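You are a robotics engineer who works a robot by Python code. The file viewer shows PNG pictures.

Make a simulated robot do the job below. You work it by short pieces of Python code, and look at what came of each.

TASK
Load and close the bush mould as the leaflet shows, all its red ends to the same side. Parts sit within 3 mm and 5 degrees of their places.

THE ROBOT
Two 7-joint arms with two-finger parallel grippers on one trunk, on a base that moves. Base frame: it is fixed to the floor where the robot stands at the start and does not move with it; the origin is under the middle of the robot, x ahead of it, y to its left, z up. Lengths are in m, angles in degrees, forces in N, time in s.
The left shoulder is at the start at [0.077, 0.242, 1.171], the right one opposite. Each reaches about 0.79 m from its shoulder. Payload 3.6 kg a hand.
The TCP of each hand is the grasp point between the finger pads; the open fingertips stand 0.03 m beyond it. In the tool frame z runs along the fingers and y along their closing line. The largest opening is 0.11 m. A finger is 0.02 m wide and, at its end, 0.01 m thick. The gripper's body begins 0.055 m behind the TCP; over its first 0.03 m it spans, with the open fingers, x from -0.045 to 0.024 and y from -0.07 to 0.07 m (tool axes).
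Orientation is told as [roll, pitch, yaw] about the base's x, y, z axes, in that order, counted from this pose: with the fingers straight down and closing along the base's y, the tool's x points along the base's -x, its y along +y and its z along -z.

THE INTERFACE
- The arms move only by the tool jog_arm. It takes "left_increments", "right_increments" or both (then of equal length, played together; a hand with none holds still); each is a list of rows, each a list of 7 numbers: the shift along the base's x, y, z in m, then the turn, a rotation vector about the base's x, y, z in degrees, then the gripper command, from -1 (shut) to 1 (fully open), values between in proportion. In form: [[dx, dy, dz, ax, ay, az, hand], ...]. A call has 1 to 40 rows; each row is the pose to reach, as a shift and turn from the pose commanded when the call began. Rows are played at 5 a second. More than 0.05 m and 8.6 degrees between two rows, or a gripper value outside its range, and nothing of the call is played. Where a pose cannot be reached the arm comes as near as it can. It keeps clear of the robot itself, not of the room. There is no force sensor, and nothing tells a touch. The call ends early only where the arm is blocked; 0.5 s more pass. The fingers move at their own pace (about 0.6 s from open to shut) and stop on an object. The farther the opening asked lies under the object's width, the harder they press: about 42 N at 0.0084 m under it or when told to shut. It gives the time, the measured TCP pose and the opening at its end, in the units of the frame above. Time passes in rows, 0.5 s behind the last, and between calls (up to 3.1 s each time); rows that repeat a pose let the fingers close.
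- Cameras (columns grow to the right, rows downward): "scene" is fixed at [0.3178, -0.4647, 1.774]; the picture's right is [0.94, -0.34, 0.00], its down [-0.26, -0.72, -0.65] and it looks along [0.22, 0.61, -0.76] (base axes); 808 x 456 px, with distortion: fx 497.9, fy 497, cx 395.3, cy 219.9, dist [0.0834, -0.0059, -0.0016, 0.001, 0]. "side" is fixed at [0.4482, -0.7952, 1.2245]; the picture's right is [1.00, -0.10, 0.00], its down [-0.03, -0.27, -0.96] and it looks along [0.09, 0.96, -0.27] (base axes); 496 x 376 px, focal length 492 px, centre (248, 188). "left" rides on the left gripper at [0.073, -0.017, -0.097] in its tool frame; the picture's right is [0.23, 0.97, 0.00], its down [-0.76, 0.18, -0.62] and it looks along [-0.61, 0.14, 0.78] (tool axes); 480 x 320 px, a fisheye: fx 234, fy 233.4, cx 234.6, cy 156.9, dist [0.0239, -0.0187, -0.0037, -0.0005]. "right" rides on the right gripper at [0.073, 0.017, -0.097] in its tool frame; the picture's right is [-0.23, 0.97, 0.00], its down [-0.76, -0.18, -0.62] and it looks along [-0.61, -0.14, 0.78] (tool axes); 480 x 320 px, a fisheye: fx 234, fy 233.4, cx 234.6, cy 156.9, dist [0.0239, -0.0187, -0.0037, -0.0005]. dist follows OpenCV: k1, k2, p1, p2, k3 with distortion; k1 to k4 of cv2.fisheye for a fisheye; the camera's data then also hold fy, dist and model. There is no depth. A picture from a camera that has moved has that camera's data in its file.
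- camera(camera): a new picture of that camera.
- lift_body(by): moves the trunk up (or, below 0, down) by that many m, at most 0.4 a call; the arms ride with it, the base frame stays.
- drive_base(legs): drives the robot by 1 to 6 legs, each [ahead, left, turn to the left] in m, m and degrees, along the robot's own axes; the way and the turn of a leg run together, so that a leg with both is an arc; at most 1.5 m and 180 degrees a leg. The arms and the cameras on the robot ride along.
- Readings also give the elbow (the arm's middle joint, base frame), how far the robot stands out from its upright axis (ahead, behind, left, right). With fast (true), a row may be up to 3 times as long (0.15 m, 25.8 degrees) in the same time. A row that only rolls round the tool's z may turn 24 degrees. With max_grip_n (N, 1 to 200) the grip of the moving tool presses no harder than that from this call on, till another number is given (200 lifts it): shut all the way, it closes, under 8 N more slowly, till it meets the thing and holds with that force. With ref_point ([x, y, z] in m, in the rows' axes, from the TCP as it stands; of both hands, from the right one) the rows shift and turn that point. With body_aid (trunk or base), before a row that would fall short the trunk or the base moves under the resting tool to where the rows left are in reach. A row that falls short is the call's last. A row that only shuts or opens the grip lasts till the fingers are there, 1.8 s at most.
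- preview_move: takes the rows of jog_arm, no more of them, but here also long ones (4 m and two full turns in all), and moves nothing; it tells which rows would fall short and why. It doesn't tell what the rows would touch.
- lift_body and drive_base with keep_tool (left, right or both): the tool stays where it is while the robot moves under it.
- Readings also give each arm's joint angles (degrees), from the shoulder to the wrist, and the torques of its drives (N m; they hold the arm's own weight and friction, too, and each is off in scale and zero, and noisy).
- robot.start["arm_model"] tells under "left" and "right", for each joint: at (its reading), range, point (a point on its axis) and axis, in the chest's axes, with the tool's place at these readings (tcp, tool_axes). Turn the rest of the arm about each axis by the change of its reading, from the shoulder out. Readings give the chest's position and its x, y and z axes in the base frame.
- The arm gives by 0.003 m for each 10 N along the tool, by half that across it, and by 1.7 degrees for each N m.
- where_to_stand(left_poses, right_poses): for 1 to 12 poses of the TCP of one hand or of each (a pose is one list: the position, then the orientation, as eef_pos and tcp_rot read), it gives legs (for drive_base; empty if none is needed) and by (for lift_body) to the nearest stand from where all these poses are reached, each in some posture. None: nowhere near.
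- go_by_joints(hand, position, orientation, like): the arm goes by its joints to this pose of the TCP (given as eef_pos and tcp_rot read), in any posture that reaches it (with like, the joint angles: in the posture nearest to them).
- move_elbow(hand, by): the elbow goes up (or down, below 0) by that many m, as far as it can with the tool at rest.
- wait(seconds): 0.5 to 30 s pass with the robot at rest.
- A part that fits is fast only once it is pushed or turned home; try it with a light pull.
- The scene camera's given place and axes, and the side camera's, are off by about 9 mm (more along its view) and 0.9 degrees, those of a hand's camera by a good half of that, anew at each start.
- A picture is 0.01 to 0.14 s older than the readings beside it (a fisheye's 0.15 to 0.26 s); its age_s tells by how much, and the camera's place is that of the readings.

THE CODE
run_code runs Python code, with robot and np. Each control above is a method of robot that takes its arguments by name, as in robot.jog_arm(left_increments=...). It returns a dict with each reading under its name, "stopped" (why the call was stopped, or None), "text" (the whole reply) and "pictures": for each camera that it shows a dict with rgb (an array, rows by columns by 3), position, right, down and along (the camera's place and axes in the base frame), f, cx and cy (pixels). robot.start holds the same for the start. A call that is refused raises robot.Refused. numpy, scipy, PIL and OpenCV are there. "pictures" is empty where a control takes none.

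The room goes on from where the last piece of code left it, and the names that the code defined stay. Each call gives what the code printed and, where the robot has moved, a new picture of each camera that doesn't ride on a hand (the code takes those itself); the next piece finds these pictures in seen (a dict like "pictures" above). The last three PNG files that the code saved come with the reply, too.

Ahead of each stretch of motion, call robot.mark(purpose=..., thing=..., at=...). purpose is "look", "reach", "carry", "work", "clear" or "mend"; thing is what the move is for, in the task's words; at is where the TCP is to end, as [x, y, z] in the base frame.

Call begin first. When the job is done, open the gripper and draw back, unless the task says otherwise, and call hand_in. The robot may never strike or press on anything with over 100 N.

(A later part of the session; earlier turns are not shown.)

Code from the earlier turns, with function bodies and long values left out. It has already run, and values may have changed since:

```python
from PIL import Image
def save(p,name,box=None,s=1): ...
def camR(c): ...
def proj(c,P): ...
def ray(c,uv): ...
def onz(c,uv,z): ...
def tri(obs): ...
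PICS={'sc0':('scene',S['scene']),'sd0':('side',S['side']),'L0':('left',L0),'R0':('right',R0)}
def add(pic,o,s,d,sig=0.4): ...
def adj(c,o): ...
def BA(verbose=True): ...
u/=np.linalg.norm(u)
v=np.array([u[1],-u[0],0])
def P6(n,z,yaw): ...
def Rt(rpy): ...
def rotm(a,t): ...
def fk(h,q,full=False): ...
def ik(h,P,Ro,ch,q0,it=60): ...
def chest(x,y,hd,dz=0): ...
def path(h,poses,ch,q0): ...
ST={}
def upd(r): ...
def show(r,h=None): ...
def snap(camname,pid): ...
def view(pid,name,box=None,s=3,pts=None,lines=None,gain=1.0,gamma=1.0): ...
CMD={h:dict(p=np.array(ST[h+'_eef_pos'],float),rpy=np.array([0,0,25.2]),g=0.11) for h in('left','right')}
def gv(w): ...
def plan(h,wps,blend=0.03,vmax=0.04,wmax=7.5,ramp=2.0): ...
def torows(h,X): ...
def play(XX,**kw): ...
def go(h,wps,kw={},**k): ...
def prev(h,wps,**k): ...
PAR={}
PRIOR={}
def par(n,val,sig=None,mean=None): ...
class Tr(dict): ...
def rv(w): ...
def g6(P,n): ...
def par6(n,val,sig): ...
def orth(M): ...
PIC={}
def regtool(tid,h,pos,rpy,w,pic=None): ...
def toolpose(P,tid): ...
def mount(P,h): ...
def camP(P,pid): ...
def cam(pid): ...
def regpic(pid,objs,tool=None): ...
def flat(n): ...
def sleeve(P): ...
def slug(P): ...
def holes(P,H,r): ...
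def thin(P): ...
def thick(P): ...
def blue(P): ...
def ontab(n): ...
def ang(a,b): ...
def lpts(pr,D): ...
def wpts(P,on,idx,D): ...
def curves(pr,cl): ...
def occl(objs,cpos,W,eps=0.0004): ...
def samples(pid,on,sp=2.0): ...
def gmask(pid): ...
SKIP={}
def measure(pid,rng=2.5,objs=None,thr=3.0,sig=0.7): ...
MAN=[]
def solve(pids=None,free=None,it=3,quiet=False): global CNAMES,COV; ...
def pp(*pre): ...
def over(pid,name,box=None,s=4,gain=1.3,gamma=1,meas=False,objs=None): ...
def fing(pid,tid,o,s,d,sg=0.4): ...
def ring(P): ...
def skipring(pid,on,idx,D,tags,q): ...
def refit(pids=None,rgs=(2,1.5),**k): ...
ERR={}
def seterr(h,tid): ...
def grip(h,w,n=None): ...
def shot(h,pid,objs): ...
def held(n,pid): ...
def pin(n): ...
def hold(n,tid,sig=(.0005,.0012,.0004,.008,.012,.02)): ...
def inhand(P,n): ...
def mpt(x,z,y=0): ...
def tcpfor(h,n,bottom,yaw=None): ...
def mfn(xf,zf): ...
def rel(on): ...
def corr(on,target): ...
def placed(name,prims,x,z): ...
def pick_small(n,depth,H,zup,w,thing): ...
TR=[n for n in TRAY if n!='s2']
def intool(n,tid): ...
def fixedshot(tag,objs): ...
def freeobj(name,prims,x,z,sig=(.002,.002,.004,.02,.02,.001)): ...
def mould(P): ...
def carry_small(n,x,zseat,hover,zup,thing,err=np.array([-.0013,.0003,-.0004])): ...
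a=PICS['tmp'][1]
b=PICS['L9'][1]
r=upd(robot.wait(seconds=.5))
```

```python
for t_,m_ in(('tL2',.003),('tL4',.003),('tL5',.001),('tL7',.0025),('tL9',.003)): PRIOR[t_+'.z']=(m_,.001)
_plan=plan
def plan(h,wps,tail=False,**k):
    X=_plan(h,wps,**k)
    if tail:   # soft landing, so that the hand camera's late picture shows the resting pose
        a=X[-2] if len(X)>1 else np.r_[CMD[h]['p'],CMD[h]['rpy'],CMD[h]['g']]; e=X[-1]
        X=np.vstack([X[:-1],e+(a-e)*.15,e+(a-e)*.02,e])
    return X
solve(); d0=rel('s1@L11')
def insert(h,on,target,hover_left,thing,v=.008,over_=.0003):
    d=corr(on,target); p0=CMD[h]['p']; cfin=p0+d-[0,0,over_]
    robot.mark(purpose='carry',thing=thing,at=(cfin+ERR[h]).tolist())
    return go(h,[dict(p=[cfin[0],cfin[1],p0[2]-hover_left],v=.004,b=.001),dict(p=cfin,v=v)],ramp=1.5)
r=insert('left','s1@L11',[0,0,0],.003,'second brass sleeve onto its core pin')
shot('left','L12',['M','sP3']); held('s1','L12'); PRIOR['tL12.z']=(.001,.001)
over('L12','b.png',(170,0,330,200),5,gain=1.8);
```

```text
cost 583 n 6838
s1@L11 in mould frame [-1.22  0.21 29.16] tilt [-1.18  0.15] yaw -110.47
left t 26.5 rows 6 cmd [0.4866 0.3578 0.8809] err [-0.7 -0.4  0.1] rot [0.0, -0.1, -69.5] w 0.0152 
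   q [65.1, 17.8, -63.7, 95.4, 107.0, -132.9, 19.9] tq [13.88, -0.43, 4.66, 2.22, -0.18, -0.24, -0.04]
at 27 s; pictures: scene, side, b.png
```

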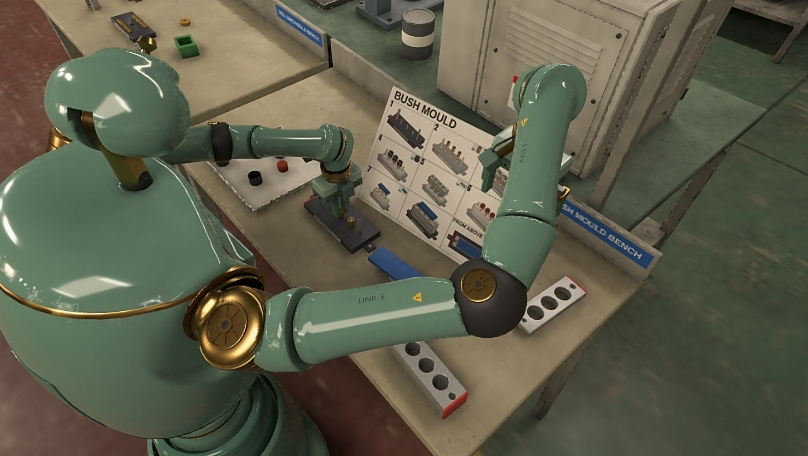

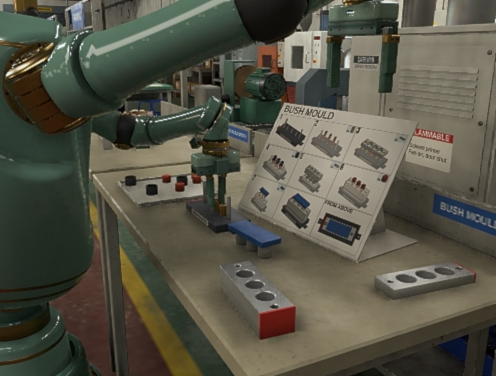

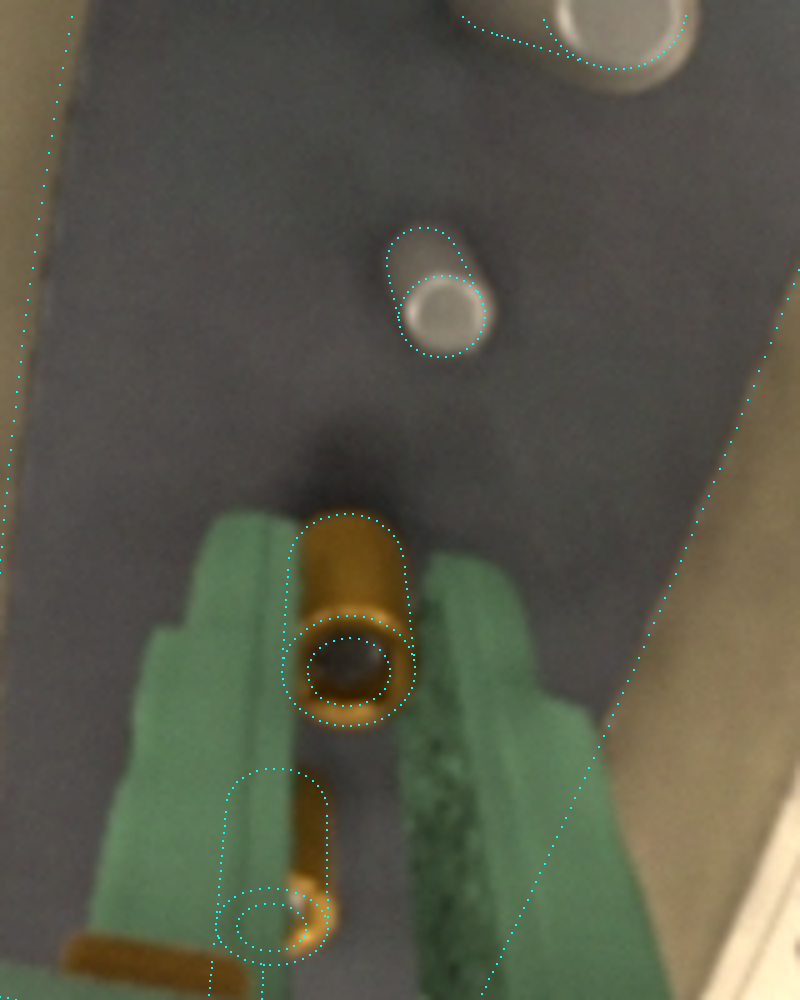

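```python
del PIC['L12']
robot.mark(purpose='clear',thing='second brass sleeve',at=(CMD['left']['p']+ERR['left']).tolist())
r=grip('left',.034)
shot('left','L13',['M','sP3','sP2']); over('L13','b.png',(170,0,330,200),4,gain=1.8)
ERR['left']=np.array([-.0012,.0003,-.0002])
r=pick_small('s3',.013,'sH',.955,.034,'third brass sleeve')
r=grip('left',0)
TR.remove('s3')
shot('left','L14',TR); hold('s3','tL14'); held('s3','L14'); refit(['L14'],(3,2,1.5)); pin('s3'); seterr('left','tL14')
over('L14','a.png',(60,0,400,210),3.5,gain=1.5);
```

```text
left t 27.1 rows 1 cmd [0.4866 0.3578 0.8809] err [-1.7 -0.9 -1. ] rot [0.0, -0.1, -69.4] w 0.0343 
   q [64.8, 17.9, -63.7, 95.4, 106.7, -132.8, 19.7] tq [15.99, -1.01, 5.62, 3.46, 0.04, -0.09, 0.05]
left t 31.1 rows 18 cmd [0.4276 0.7268 0.8672] err [-0.3  0.3 -0.1] rot [0.0, -0.1, -69.4] w 0.0343 
   q [60.4, 38.0, -31.8, 61.1, 91.4, -123.5, -47.9] tq [16.15, 5.35, 4.34, 4.26, 0.01, -0.13, 0.05]
left t 32.7 rows 1 cmd [0.4276 0.7268 0.8672] err [-0.6  0.6 -0.2] rot [-0.2, -0.1, -69.5] w 0.0155 
   q [60.5, 37.9, -31.8, 60.8, 91.6, -123.7, -47.9] tq [17.09, 5.3, 4.18, 4.36, 0.06, -0.1, 0.09]
cost 601 n 7092
s3 in tool [ 0.08  0.08 42.84] z axis (deg x,y) [-0.78 -0.11] x axis yaw 110.5
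true [426.7 727.1 867.6] rpy [ -0.21  -0.11 -69.49] true-cmd [-1.   0.3  0.4]
at 33 s; pictures: scene, side, b.png, a.png
```

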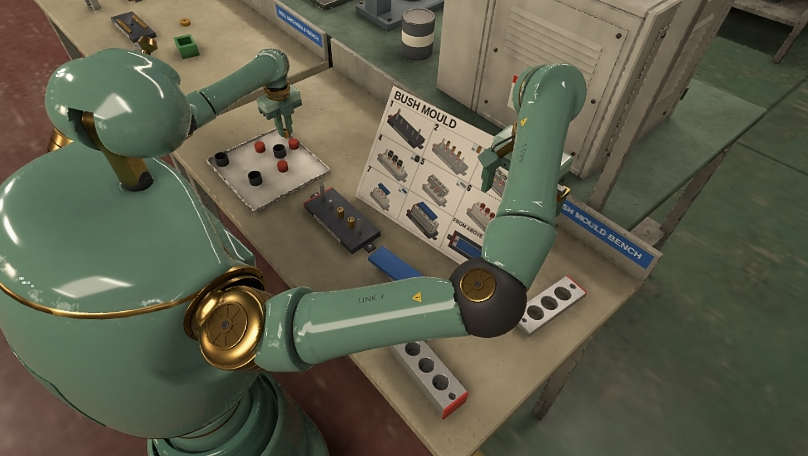

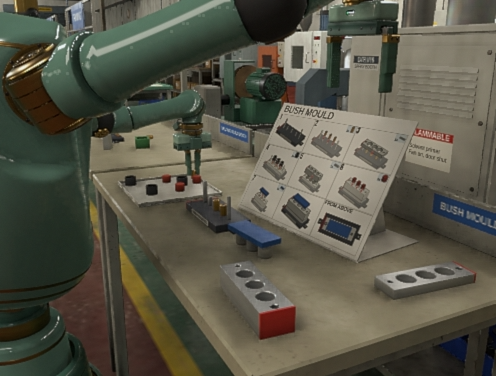

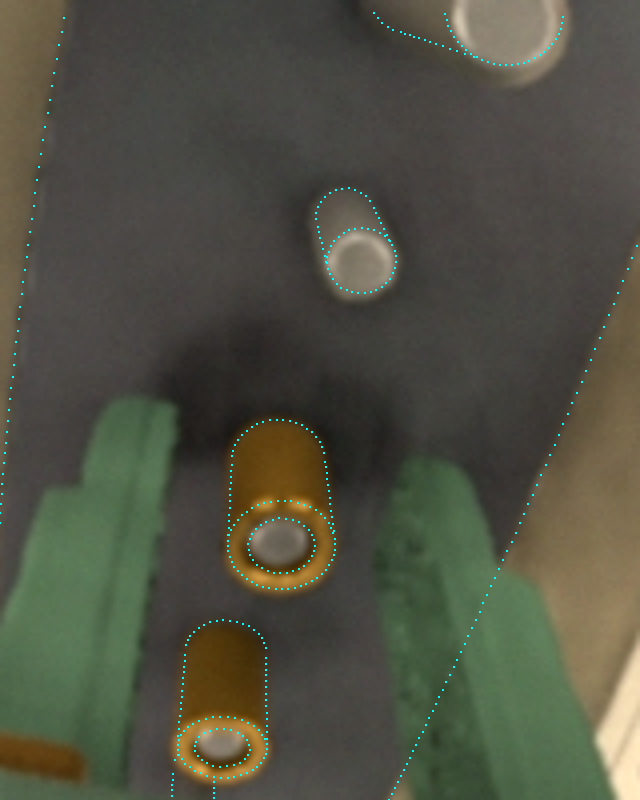

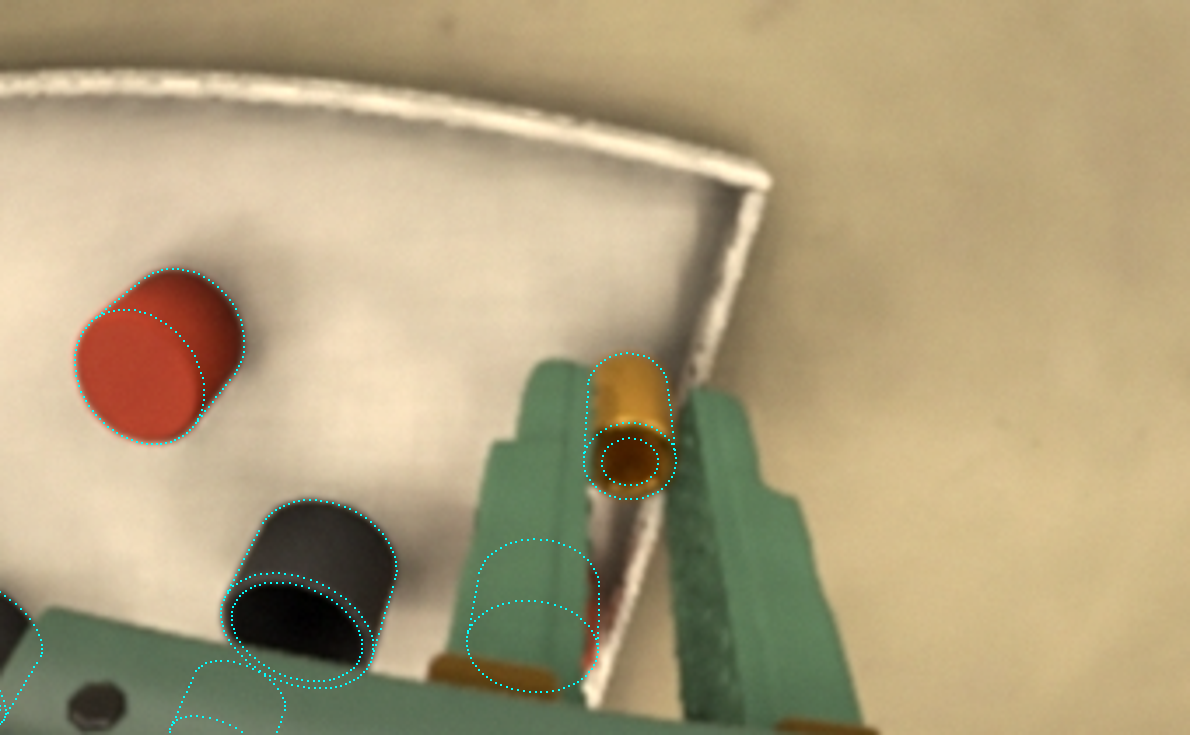

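```python
def carry_small(n,x,zseat,hover,zup,thing,err=np.array([-.0013,-.0002,-.0002])):
    fin=tcpfor('left',n,mpt(x,zseat)); robot.mark(purpose='carry',thing=thing,at=fin.tolist())
    c=fin-err; p0=CMD['left']['p']
    return go('left',[dict(p=[p0[0],p0[1],zup],v=.03,b=.04),dict(p=[c[0],c[1],zup+.003],b=.02),dict(p=c+[0,0,hover],v=.018)],tail=True)
freeobj('sP2',sleeve,lambda P:0,lambda P:0,(.0005,.0005,.0004,.02,.02,.001))
SKIP['g1']=lambda pid,on,idx,D,tags,q:(np.array([on=='M' and pid[0]=='L' and pid not in('L0','L1')]*len(idx)))&(idx==4)&(tags=='top')
refit(['L13'],(2,1.5))
r=carry_small('s3',PAR['pitch'],0,PAR['pH']+.008,.96,'third brass sleeve onto its core pin')
shot('left','L15',['M','sP3','sP2']); held('s3','L15')
refit(['L15'],(3,2,1.5)); rel('s3@L15'); seterr('left','tL15'); pin('s3'); pp('M','tL15','tabz bH pitch g g1R gH')
over('L15','b.png',(150,0,350,200),5,gain=1.8,meas=True);
```

```text
cost 636 n 7418
left t 36.4 rows 18 cmd [0.472  0.3963 0.9141] err [-0.7 -1.2 -1.7] rot [0.0, 0.0, -69.5] w 0.0154 
   q [68.1, 24.5, -61.9, 100.3, 115.1, -136.5, 21.5] tq [15.69, -0.5, 5.74, 2.74, -0.12, -0.02, 0.05]
cost 676 n 7783
s3@L15 in mould frame [42.2  -0.04 30.17] tilt [-0.8   0.08] yaw -110.56
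true [470.6 396.4 913.4] rpy [  0.     0.09 -69.52] true-cmd [-1.4  0.1 -0.7]
s3 in tool [-0.02  0.07 42.98] z axis (deg x,y) [-0.71 -0.07] x axis yaw 110.5
M.x=485.4±0.2 M.y=356.9±0.3 M.th=110.54°
tL15.x=0.0±0.2 tL15.y=0.7±0.2 tL15.z=0.6±0.3 tL15.a=0.05° tL15.b=-0.01° tL15.c=-0.01°
bH=19.7±0.4 pitch=41.8±0.1 g=75.4±0.2 gH=53.7±0.5 g1R=5.2±0.1 tabz=820.6±0.7
at 36 s; pictures: scene, side, b.png
```

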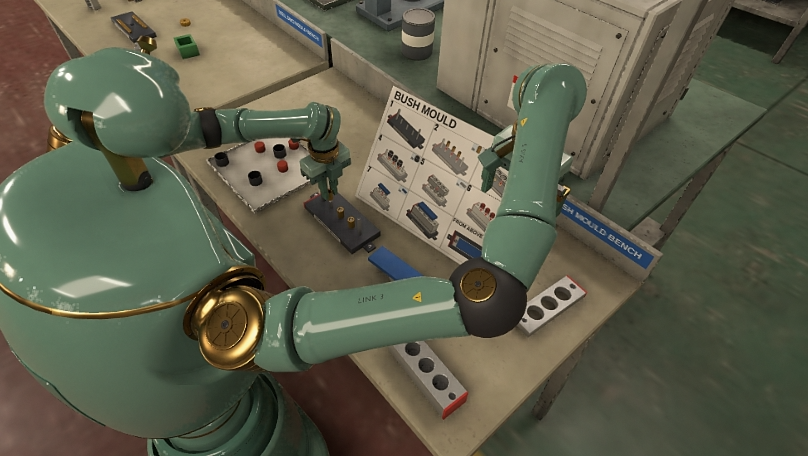

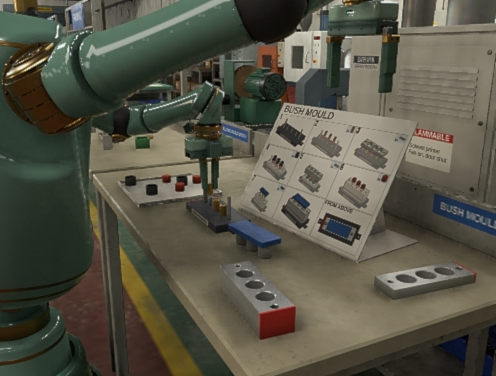

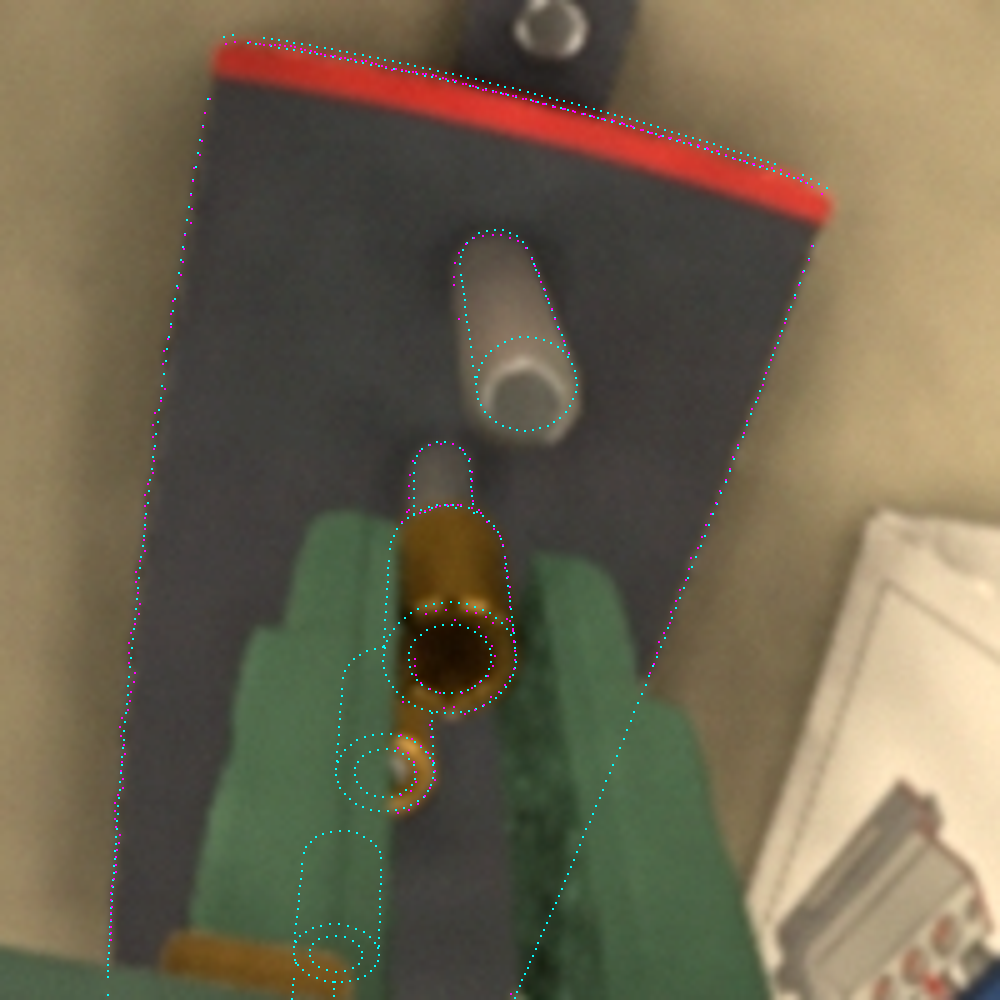

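```python
r=insert('left','s3@L15',[PAR['pitch'],0,0],.003,'third brass sleeve onto its core pin')
assert abs(ST['left_eef_pos'][2]-CMD['left']['p'][2])<.0025
robot.mark(purpose='clear',thing='third brass sleeve',at=(CMD['left']['p']+ERR['left']).tolist())
r=grip('left',.034)
freeobj('sP1',sleeve,lambda P:P['pitch'],lambda P:0,(.0005,.0005,.004,.02,.02,.001))
shot('left','L16',['M','sP3','sP2','sP1']); refit(['L16'],(2,1.5)); pp('osP1'); over('L16','b.png',(150,0,350,200),4,gain=1.8)
pp('N','T','U'); print(r['text'])
yN=np.degrees(PAR['N.th'])
prev('right',[dict(p=[PAR['N.x'],PAR['N.y'],.90],yaw=yN,g=.08),dict(p=[PAR['N.x'],PAR['N.y'],.854])])
```

```text
left t 37.9 rows 6 cmd [0.4721 0.3959 0.8836] err [-1.  -0.9  0.8] rot [0.2, -0.1, -69.3] w 0.0154 
   q [62.7, 23.4, -59.7, 98.9, 108.6, -135.3, 17.6] tq [14.89, 0.35, 5.33, 2.82, -0.03, -0.26, 0.05]
left t 38.6 rows 1 cmd [0.4721 0.3959 0.8836] err [-1.5 -0.9  0.4] rot [0.1, -0.1, -69.3] w 0.0342 
   q [62.7, 23.4, -59.7, 99.0, 108.6, -135.3, 17.7] tq [15.98, -0.57, 5.21, 3.16, 0.05, -0.05, 0.08]
cost 722 n 8144
osP1.x=-0.1±0.4 osP1.y=0.0±0.3 osP1.z=-0.1±1.0 osP1.a=0.71° osP1.b=0.28° osP1.c=-0.00°
N.x=838.8±0.6 N.y=-37.6±0.9 N.th=15.02°
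T.x=528.3±0.5 T.y=-88.3±0.7 T.th=-73.52°
U.x=553.7±0.4 U.y=150.0±0.6 U.th=117.57°
time: 38.6
left_eef_pos: [0.4706, 0.395, 0.884]
left_tcp_rot: [0.1, -0.1, -69.3]
left_width: 0.0342
left_joint angles: [62.7, 23.4, -59.7, 99.0, 108.6, -135.3, 17.7]
left_joint torques: [15.98, -0.57, 5.21, 3.16, 0.05, -0.05, 0.08]
left_elbow: [0.2296, 0.5431, 1.0073]
right_eef_pos: [0.7056, -0.0037, 1.1886]
right_tcp_rot: [0.0, 0.1, 25.2]
right_width: 0.1102
right_joint angles: [128.6, 50.0, -97.0, 77.7, -128.9, 140.6, 154.9]
right_joint torques: [14.29, -3.79, 5.88, -1.51, -0.12, -0.12, 0.14]
right_elbow: [0.524, -0.2063, 1.2764]
left joints allow a turn about the tool's z of: [200.0, -160.0]
trunk travel left (down, up): [-0.287, 0.476]
robot x, y, heading: [0.0801, 0.0959, 25.2]
stands out: [0.577, 0.3, 0.414, 0.528]
chest position: [0.1348, 0.1202, 1.1736]
chest axes: [[0.8933, 0.4202, -0.1598], [-0.4256, 0.9049, 0.0002], [0.1446, 0.0678, 0.9872]]
12 every row is in reach
at 39 s; pictures: scene, side, b.png
```

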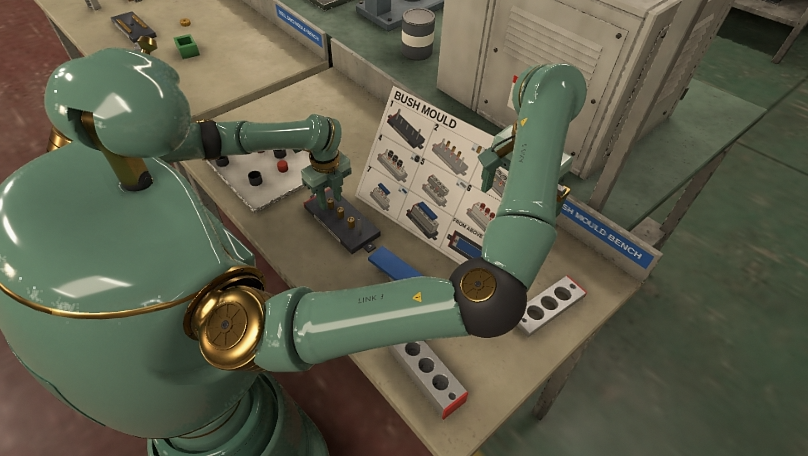

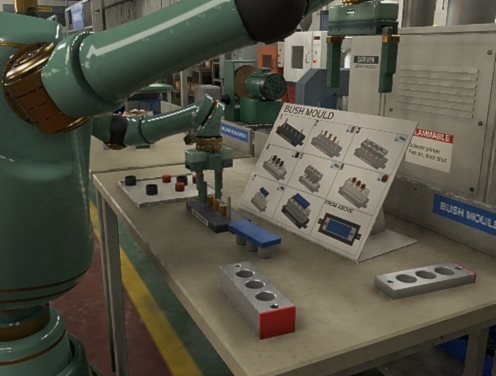

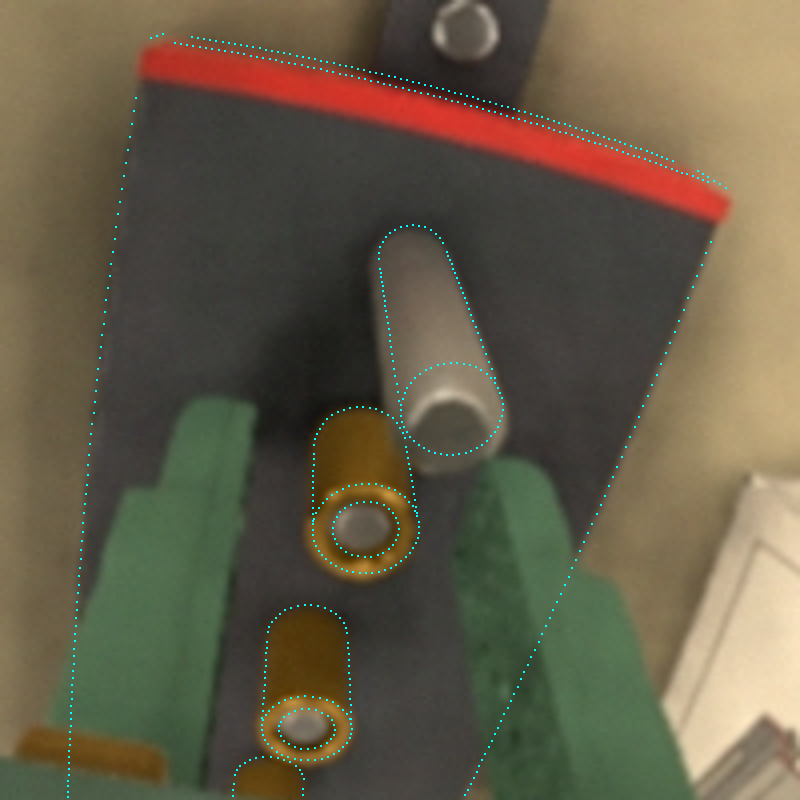

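```python
par('gT',.057,.004)
for pid,uv in(('L15',(150+525/5,399/5)),('L16',(150+449/4,427/4))): MAN.append((pid,mfn(lambda P:P['g'],lambda P:P['gT']),np.array(uv),.3))
PAR['g1R']=.0058
refit(['L13','L15','L16'],(2.5,2,1.5)); pp('g gT gH g1R g2R pitch pR')
CMD['right']['p']=np.array([0.7061,-0.0018,1.1895])
p0=CMD['left']['p']; k1=np.array([PAR['k1.x'],PAR['k1.y'],.93])
XL=plan('left',[dict(p=[p0[0],p0[1],.95],v=.03,b=.025),dict(p=[k1[0],k1[1],.95],g=.048,b=.02),dict(p=k1-ERR['left'],v=.02)])
XR=plan('right',[dict(p=[PAR['N.x'],PAR['N.y'],.97],yaw=yN,g=.08,b=.05),dict(p=[PAR['N.x'],PAR['N.y'],.905],v=.025)],tail=True)
robot.mark(purpose='reach',thing='thin cavity plate',at=[PAR['N.x'],PAR['N.y'],.854])
r=play({'left':XL,'right':XR})
shot('right','R2',['N']); shot('left','L17',TR)
over('R2','a.png',s=3,gain=1.2);
```

```text
cost 734 n 8199
pitch=41.8±0.1 pR=4.3±0.0 g=75.0±0.2 gH=53.1±0.5 g1R=5.7±0.1 g2R=4.3±0.1 gT=56.1±0.5
left t 42.1 rows 14 cmd [0.3111 0.567  0.9307] err [-2.6 -0.7 -1.9] rot [-0.1, 0.3, -69.5] w 0.0471 
   q [49.0, 64.9, -40.9, 121.6, 119.3, -126.8, -3.2] tq [10.51, 6.23, 6.1, 1.72, -0.05, -0.05, 0.02]
right t 42.1 rows 14 cmd [ 0.8385 -0.0378  0.905 ] err [-1.1 -0.6  0. ] rot [-0.1, 0.3, 15.0] w 0.0803 
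   q [90.0, 36.3, -86.0, 34.2, -123.9, 100.4, 157.0] tq [17.7, 2.04, 3.23, 0.43, -0.21, -0.07, 0.15]
at 42 s; pictures: scene, side, a.png
```

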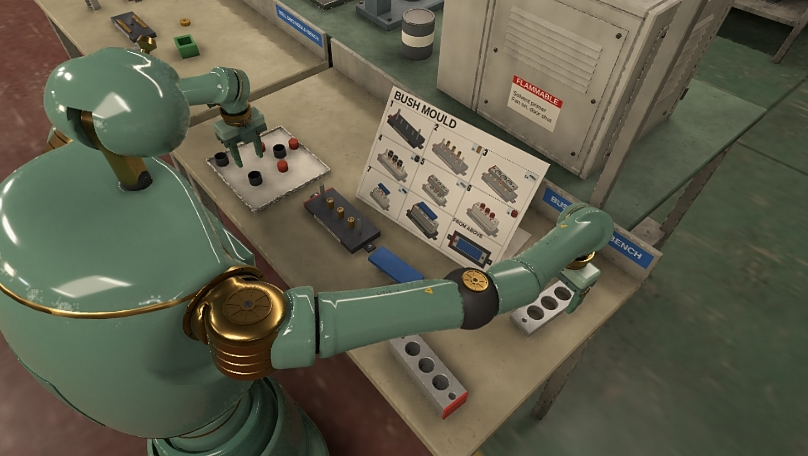

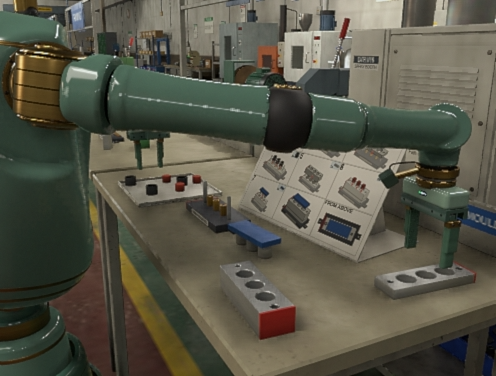

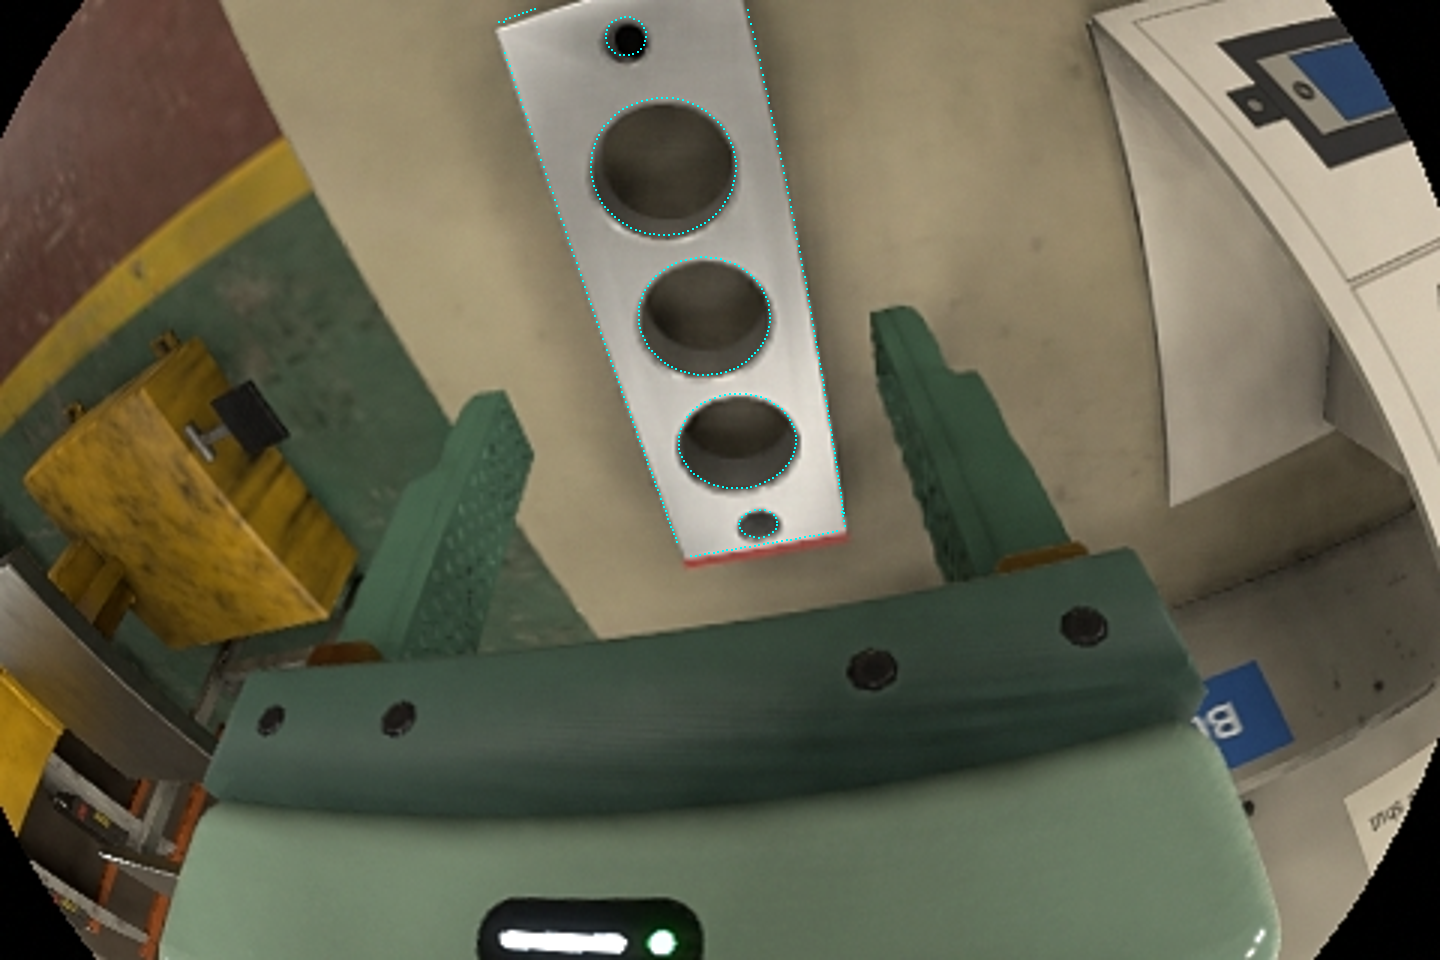

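```python
a=view('R2',None,(135,115,195,175),10,gain=1.6);b=view('R2',None,(275,90,335,150),10,gain=1.6)
c_=view('R0',None,(115,125,175,185),10,gain=1.8);d_=view('R0',None,(300,88,360,148),10,gain=1.8)
im=Image.new('RGB',(1200,1200));im.paste(a,(0,0));im.paste(b,(600,0));im.paste(c_,(0,600));im.paste(d_,(600,600));im.save('a.png')
```

```text
at 42 s; pictures: a.png
```

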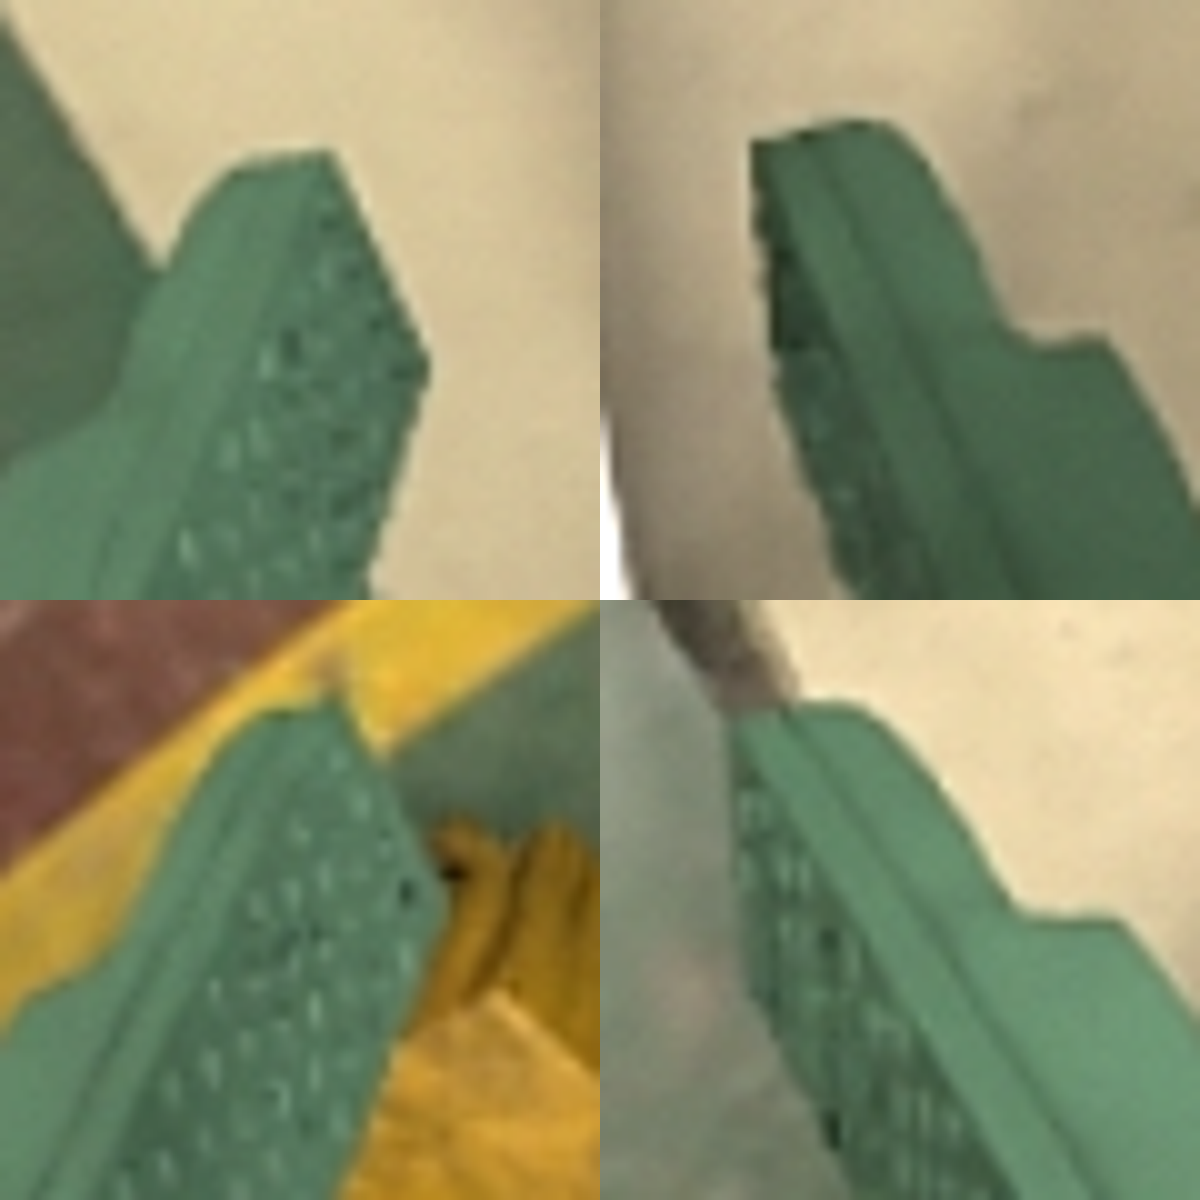

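```python
fing('R2','tR2',(135,115),10,{(1,-1):(332,147),(-1,-1):(432,362)});fing('R2','tR2',(275,90),10,{(1,1):(150,141)});fing('R2','tR2',(275,90),10,{(-1,1):(175,392)},.8)
fing('R0','tR0',(115,125),10,{(1,-1):(342,98),(-1,-1):(450,305)},.5);fing('R0','tR0',(300,88),10,{(1,1):(125,118),(-1,1):(145,375)},.7)
def skipred(pid,on,idx,D,tags,q):
    if on[0] in 'NT': return (idx==0)&(D[:,0]>.999)
    if on=='M': return (idx==0)&(D[:,0]>.999)&(D[:,2]<.999)
    return np.zeros(len(idx),bool)
SKIP['red']=skipred; PAR['red']=0; PRIOR['red']=(0,.0001)
for k in 'xyz': PRIOR['tR1.'+k]=(0,.001); PRIOR['tL1.'+k]=(0,.001)
refit(['R2','L17'],(3,2.5)); refit()
pp('left','right','trayz tabz fa fz fy','NL NW NH NR h1R h2R g pitch TH TR','N','T','tR2'); seterr('right','tR2'); intool('N','tR2'); seterr('left','tL17')
over('R2','a.png',(150,0,330,200),5,gain=1.1,meas=True);
```

```text
cost 823 n 8960
cost 734 n 8662
left.x=-3.5±0.2 left.y=1.1±0.3 left.z=1.6±0.6 left.a=-0.25° left.b=0.07° left.c=0.20° left.du=0.36 left.dv=0.06
right.x=4.9±0.3 right.y=-2.4±0.4 right.z=-8.3±0.6 right.a=-0.11° right.b=-0.51° right.c=0.05° right.du=0.22 right.dv=0.08
trayz=824.7±0.6 tabz=820.8±0.6 fa=9.5±0.1 fz=30.0±0.4 fy=0.9±0.1
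pitch=41.9±0.1 g=74.6±0.1 NL=87.5±0.2 NW=27.7±0.1 NH=18.0±0.3 NR=17.4±0.1 TH=40.1±0.5 TR=14.9±0.1 h1R=6.3±0.2 h2R=4.7±0.1
N.x=839.0±0.5 N.y=-36.1±0.4 N.th=15.22°
T.x=528.7±0.4 T.y=-87.3±0.5 T.th=-73.52°
tR2.x=-0.1±0.4 tR2.y=-0.4±0.4 tR2.z=0.3±0.4 tR2.a=-0.01° tR2.b=0.01° tR2.c=-0.04°
true [837.4 -39.1 904.6] rpy [-0.06  0.34 14.97] true-cmd [-1.1 -1.3 -0.4]
N in tool [-2.8  2.5 83.8] yaw 179.76
true [308.3 567.3 929.9] rpy [  0.     0.24 -69.5 ] true-cmd [-2.9  0.4 -0.8]
at 42 s; pictures: a.png
```

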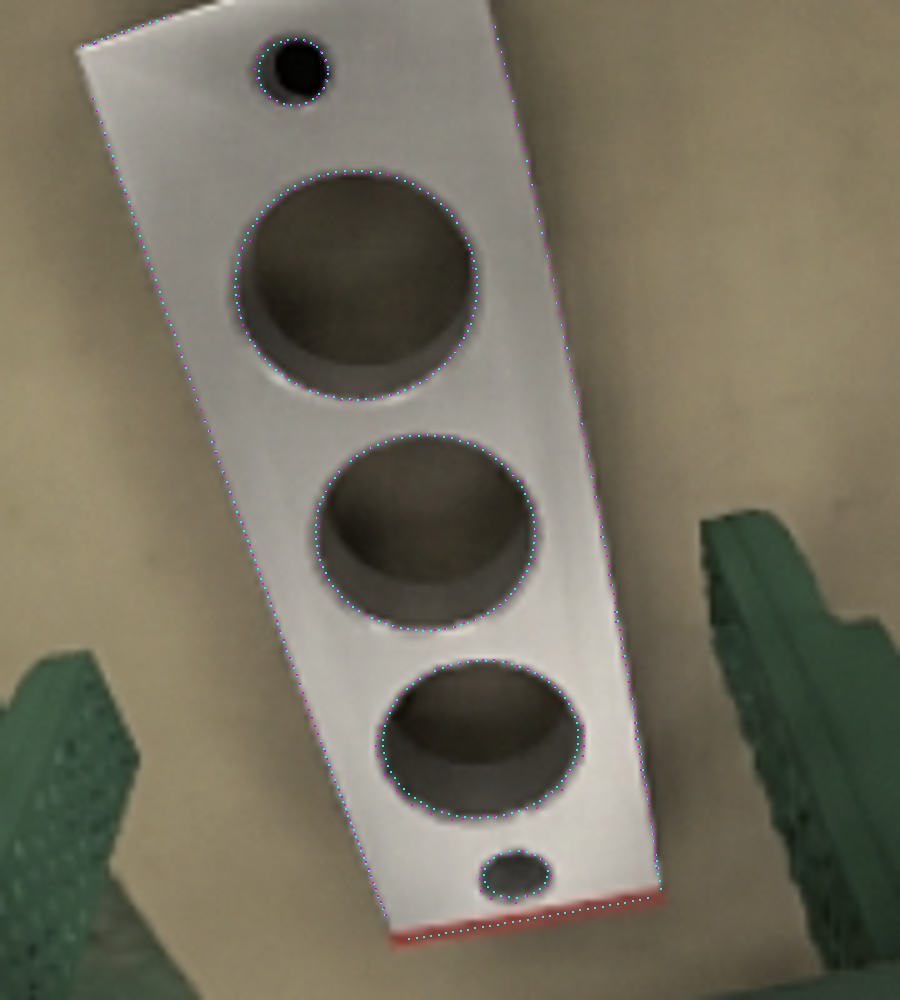

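```python
tg=np.array([PAR['N.x'],PAR['N.y'],PAR['tabz']+.0045+.03]); c=tg-ERR['right']; yN=np.degrees(PAR['N.th'])
robot.mark(purpose='reach',thing='thin cavity plate',at=tg.tolist())
r=go('right',[dict(p=c+[0,0,.025],yaw=yN,v=.015,b=.012),dict(p=c,v=.012)])
r=grip('right',0,42)
shot('right','R3',[]); hold('N','tR3',(.0007,.0015,.0004,.006,.006,.012)); held('N','R3'); refit(['R3'],(3,2,1.5)); pin('N'); seterr('right','tR3'); pp('right','tR3','hN')
over('R3','a.png',(120,0,360,220),4.5,gain=1.1,meas=True);
```

```text
right t 43.6 rows 6 cmd [ 0.8401 -0.0349  0.8557] err [-1.5 -1.5  0.4] rot [0.0, 0.3, 15.0] w 0.0803 
   q [85.2, 29.6, -84.0, 21.3, -121.7, 94.1, 153.3] tq [17.37, 2.72, 1.9, 0.89, -0.23, -0.16, 0.12]
right t 45.0 rows 1 cmd [ 0.8401 -0.0349  0.8557] err [-2.  -1.5 -0.2] rot [0.0, 0.1, 15.0] w 0.056 
   q [85.2, 29.8, -84.0, 21.6, -121.8, 93.9, 153.6] tq [18.27, 1.83, 1.8, 0.13, -0.23, 0.11, 0.06]
cost 771 n 9031
N in tool [-1.28  0.06 35.35] z axis (deg x,y) [0.06 0.18] x axis yaw 179.8
true [838.5 -35.6 855.7] rpy [ 0.03  0.13 15.04] true-cmd [-1.6 -0.8 -0. ]
right.x=4.8±0.3 right.y=-2.4±0.4 right.z=-8.3±0.6 right.a=-0.13° right.b=-0.51° right.c=0.05° right.du=0.17 right.dv=0.15
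tR3.x=-0.2±0.4 tR3.y=-0.1±0.4 tR3.z=0.3±0.4 tR3.a=0.00° tR3.b=0.00° tR3.c=-0.00°
hN.x=-0.6±0.5 hN.y=0.7±0.6 hN.z=0.3±0.3 hN.a=0.15° hN.b=0.07° hN.c=-0.03°
at 45 s; pictures: scene, side, a.png
```

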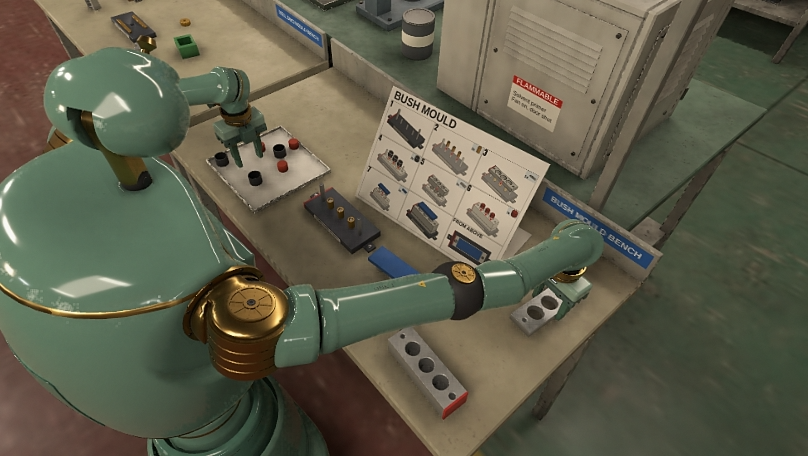

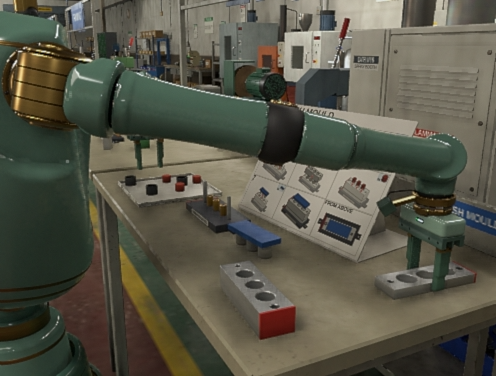

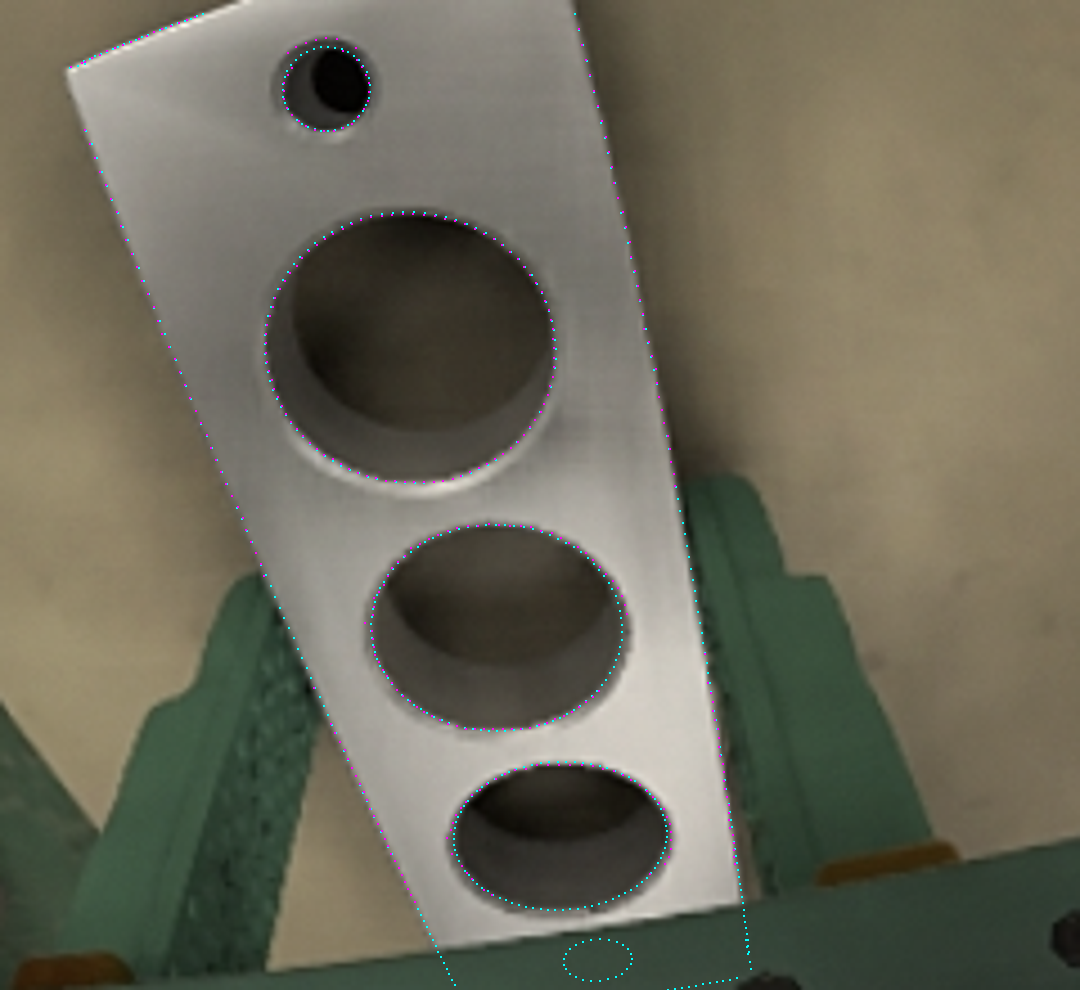

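```python
def vu(a,b,z): return np.r_[(a*v+b*u)[:2],z]
def yawfor(n):
    Rl,tl=inhand(PAR,n); a=np.degrees(np.arctan2(Rl[1,0],Rl[0,0]))   # object x axis in tool frame
    return np.degrees(PAR['M.th'])-180+a
yM=yawfor('N'); print(yM)
fin=tcpfor('right','N',mpt(0,0),yM); c=fin-np.array([-.0005,-.0005,-.0005]); p0=CMD['right']['p']
wp=[dict(p=[p0[0],p0[1],.93],v=.025,b=.04),dict(p=vu(.58,-.22,.955),yaw=60,b=.10),dict(p=[c[0],c[1],.96],yaw=yM,b=.012),dict(p=c+[0,0,PAR['gT']+.006],v=.012)]
prev('right',wp,tail=True)
X=plan('right',wp,tail=True)
for x in X[::2]: print(round(x[:3]@v,3),round(x[:3]@u,3),x[2].round(3),x[5].round(1))
```

```text
110.4171133002426
23 every row is in reach
0.774 -0.328 0.862 15.2
0.773 -0.327 0.907 15.5
0.723 -0.3 0.937 27.0
0.658 -0.263 0.945 42.0
0.605 -0.213 0.952 56.9
0.581 -0.138 0.956 70.6
0.58 -0.059 0.957 81.3
0.58 0.021 0.958 91.8
0.58 0.101 0.959 102.3
0.581 0.163 0.95 110.4
0.581 0.163 0.938 110.4
0.581 0.163 0.938 110.4
at 45 s; pictures: scene, side
```

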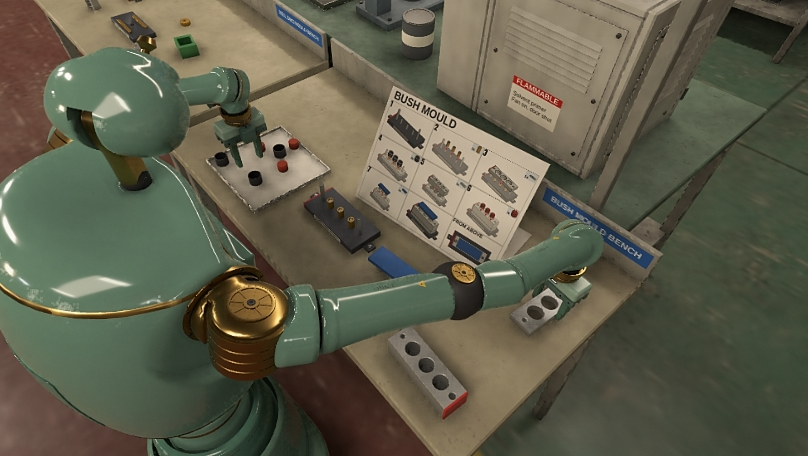

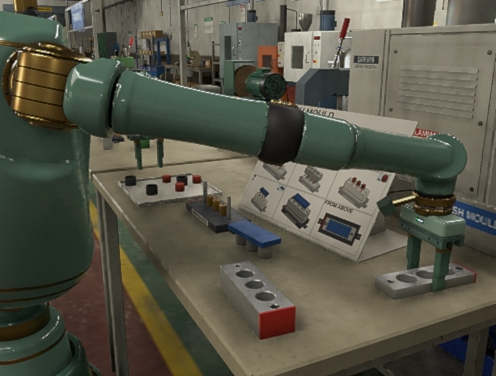

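```python
robot.mark(purpose='carry',thing='thin cavity plate onto the guide pins',at=fin.tolist())
r=play({'right':X})
SL=['sP1','sP2','sP3']
shot('right','R4',['M']+SL); held('N','R4'); fixedshot('4',['M','N@R4']+SL)
over('R4','a.png',s=3,gain=1.3); view('R4','b.png',(120,0,360,220),4.5,gain=2,gamma=.8)
a=over('sd4',None,(175,150,265,245),8,gain=1.5);b=over('sc4',None,(295,150,385,245),8,gain=1.5)
im=Image.new('RGB',(1440,760));im.paste(a,(0,0));im.paste(b,(720,0));im.save('c.png')
```

```text
right t 49.8 rows 23 cmd [0.4863 0.3563 0.9379] err [-0.7 -0.8 -1.1] rot [-0.2, 0.0, 110.4] w 0.056 
   q [95.0, -0.2, -92.7, 77.9, -126.6, 104.6, 140.1] tq [16.75, 0.19, 7.73, 0.71, -0.24, -0.17, 0.06]
at 50 s; pictures: scene, side, a.png, b.png, c.png
```

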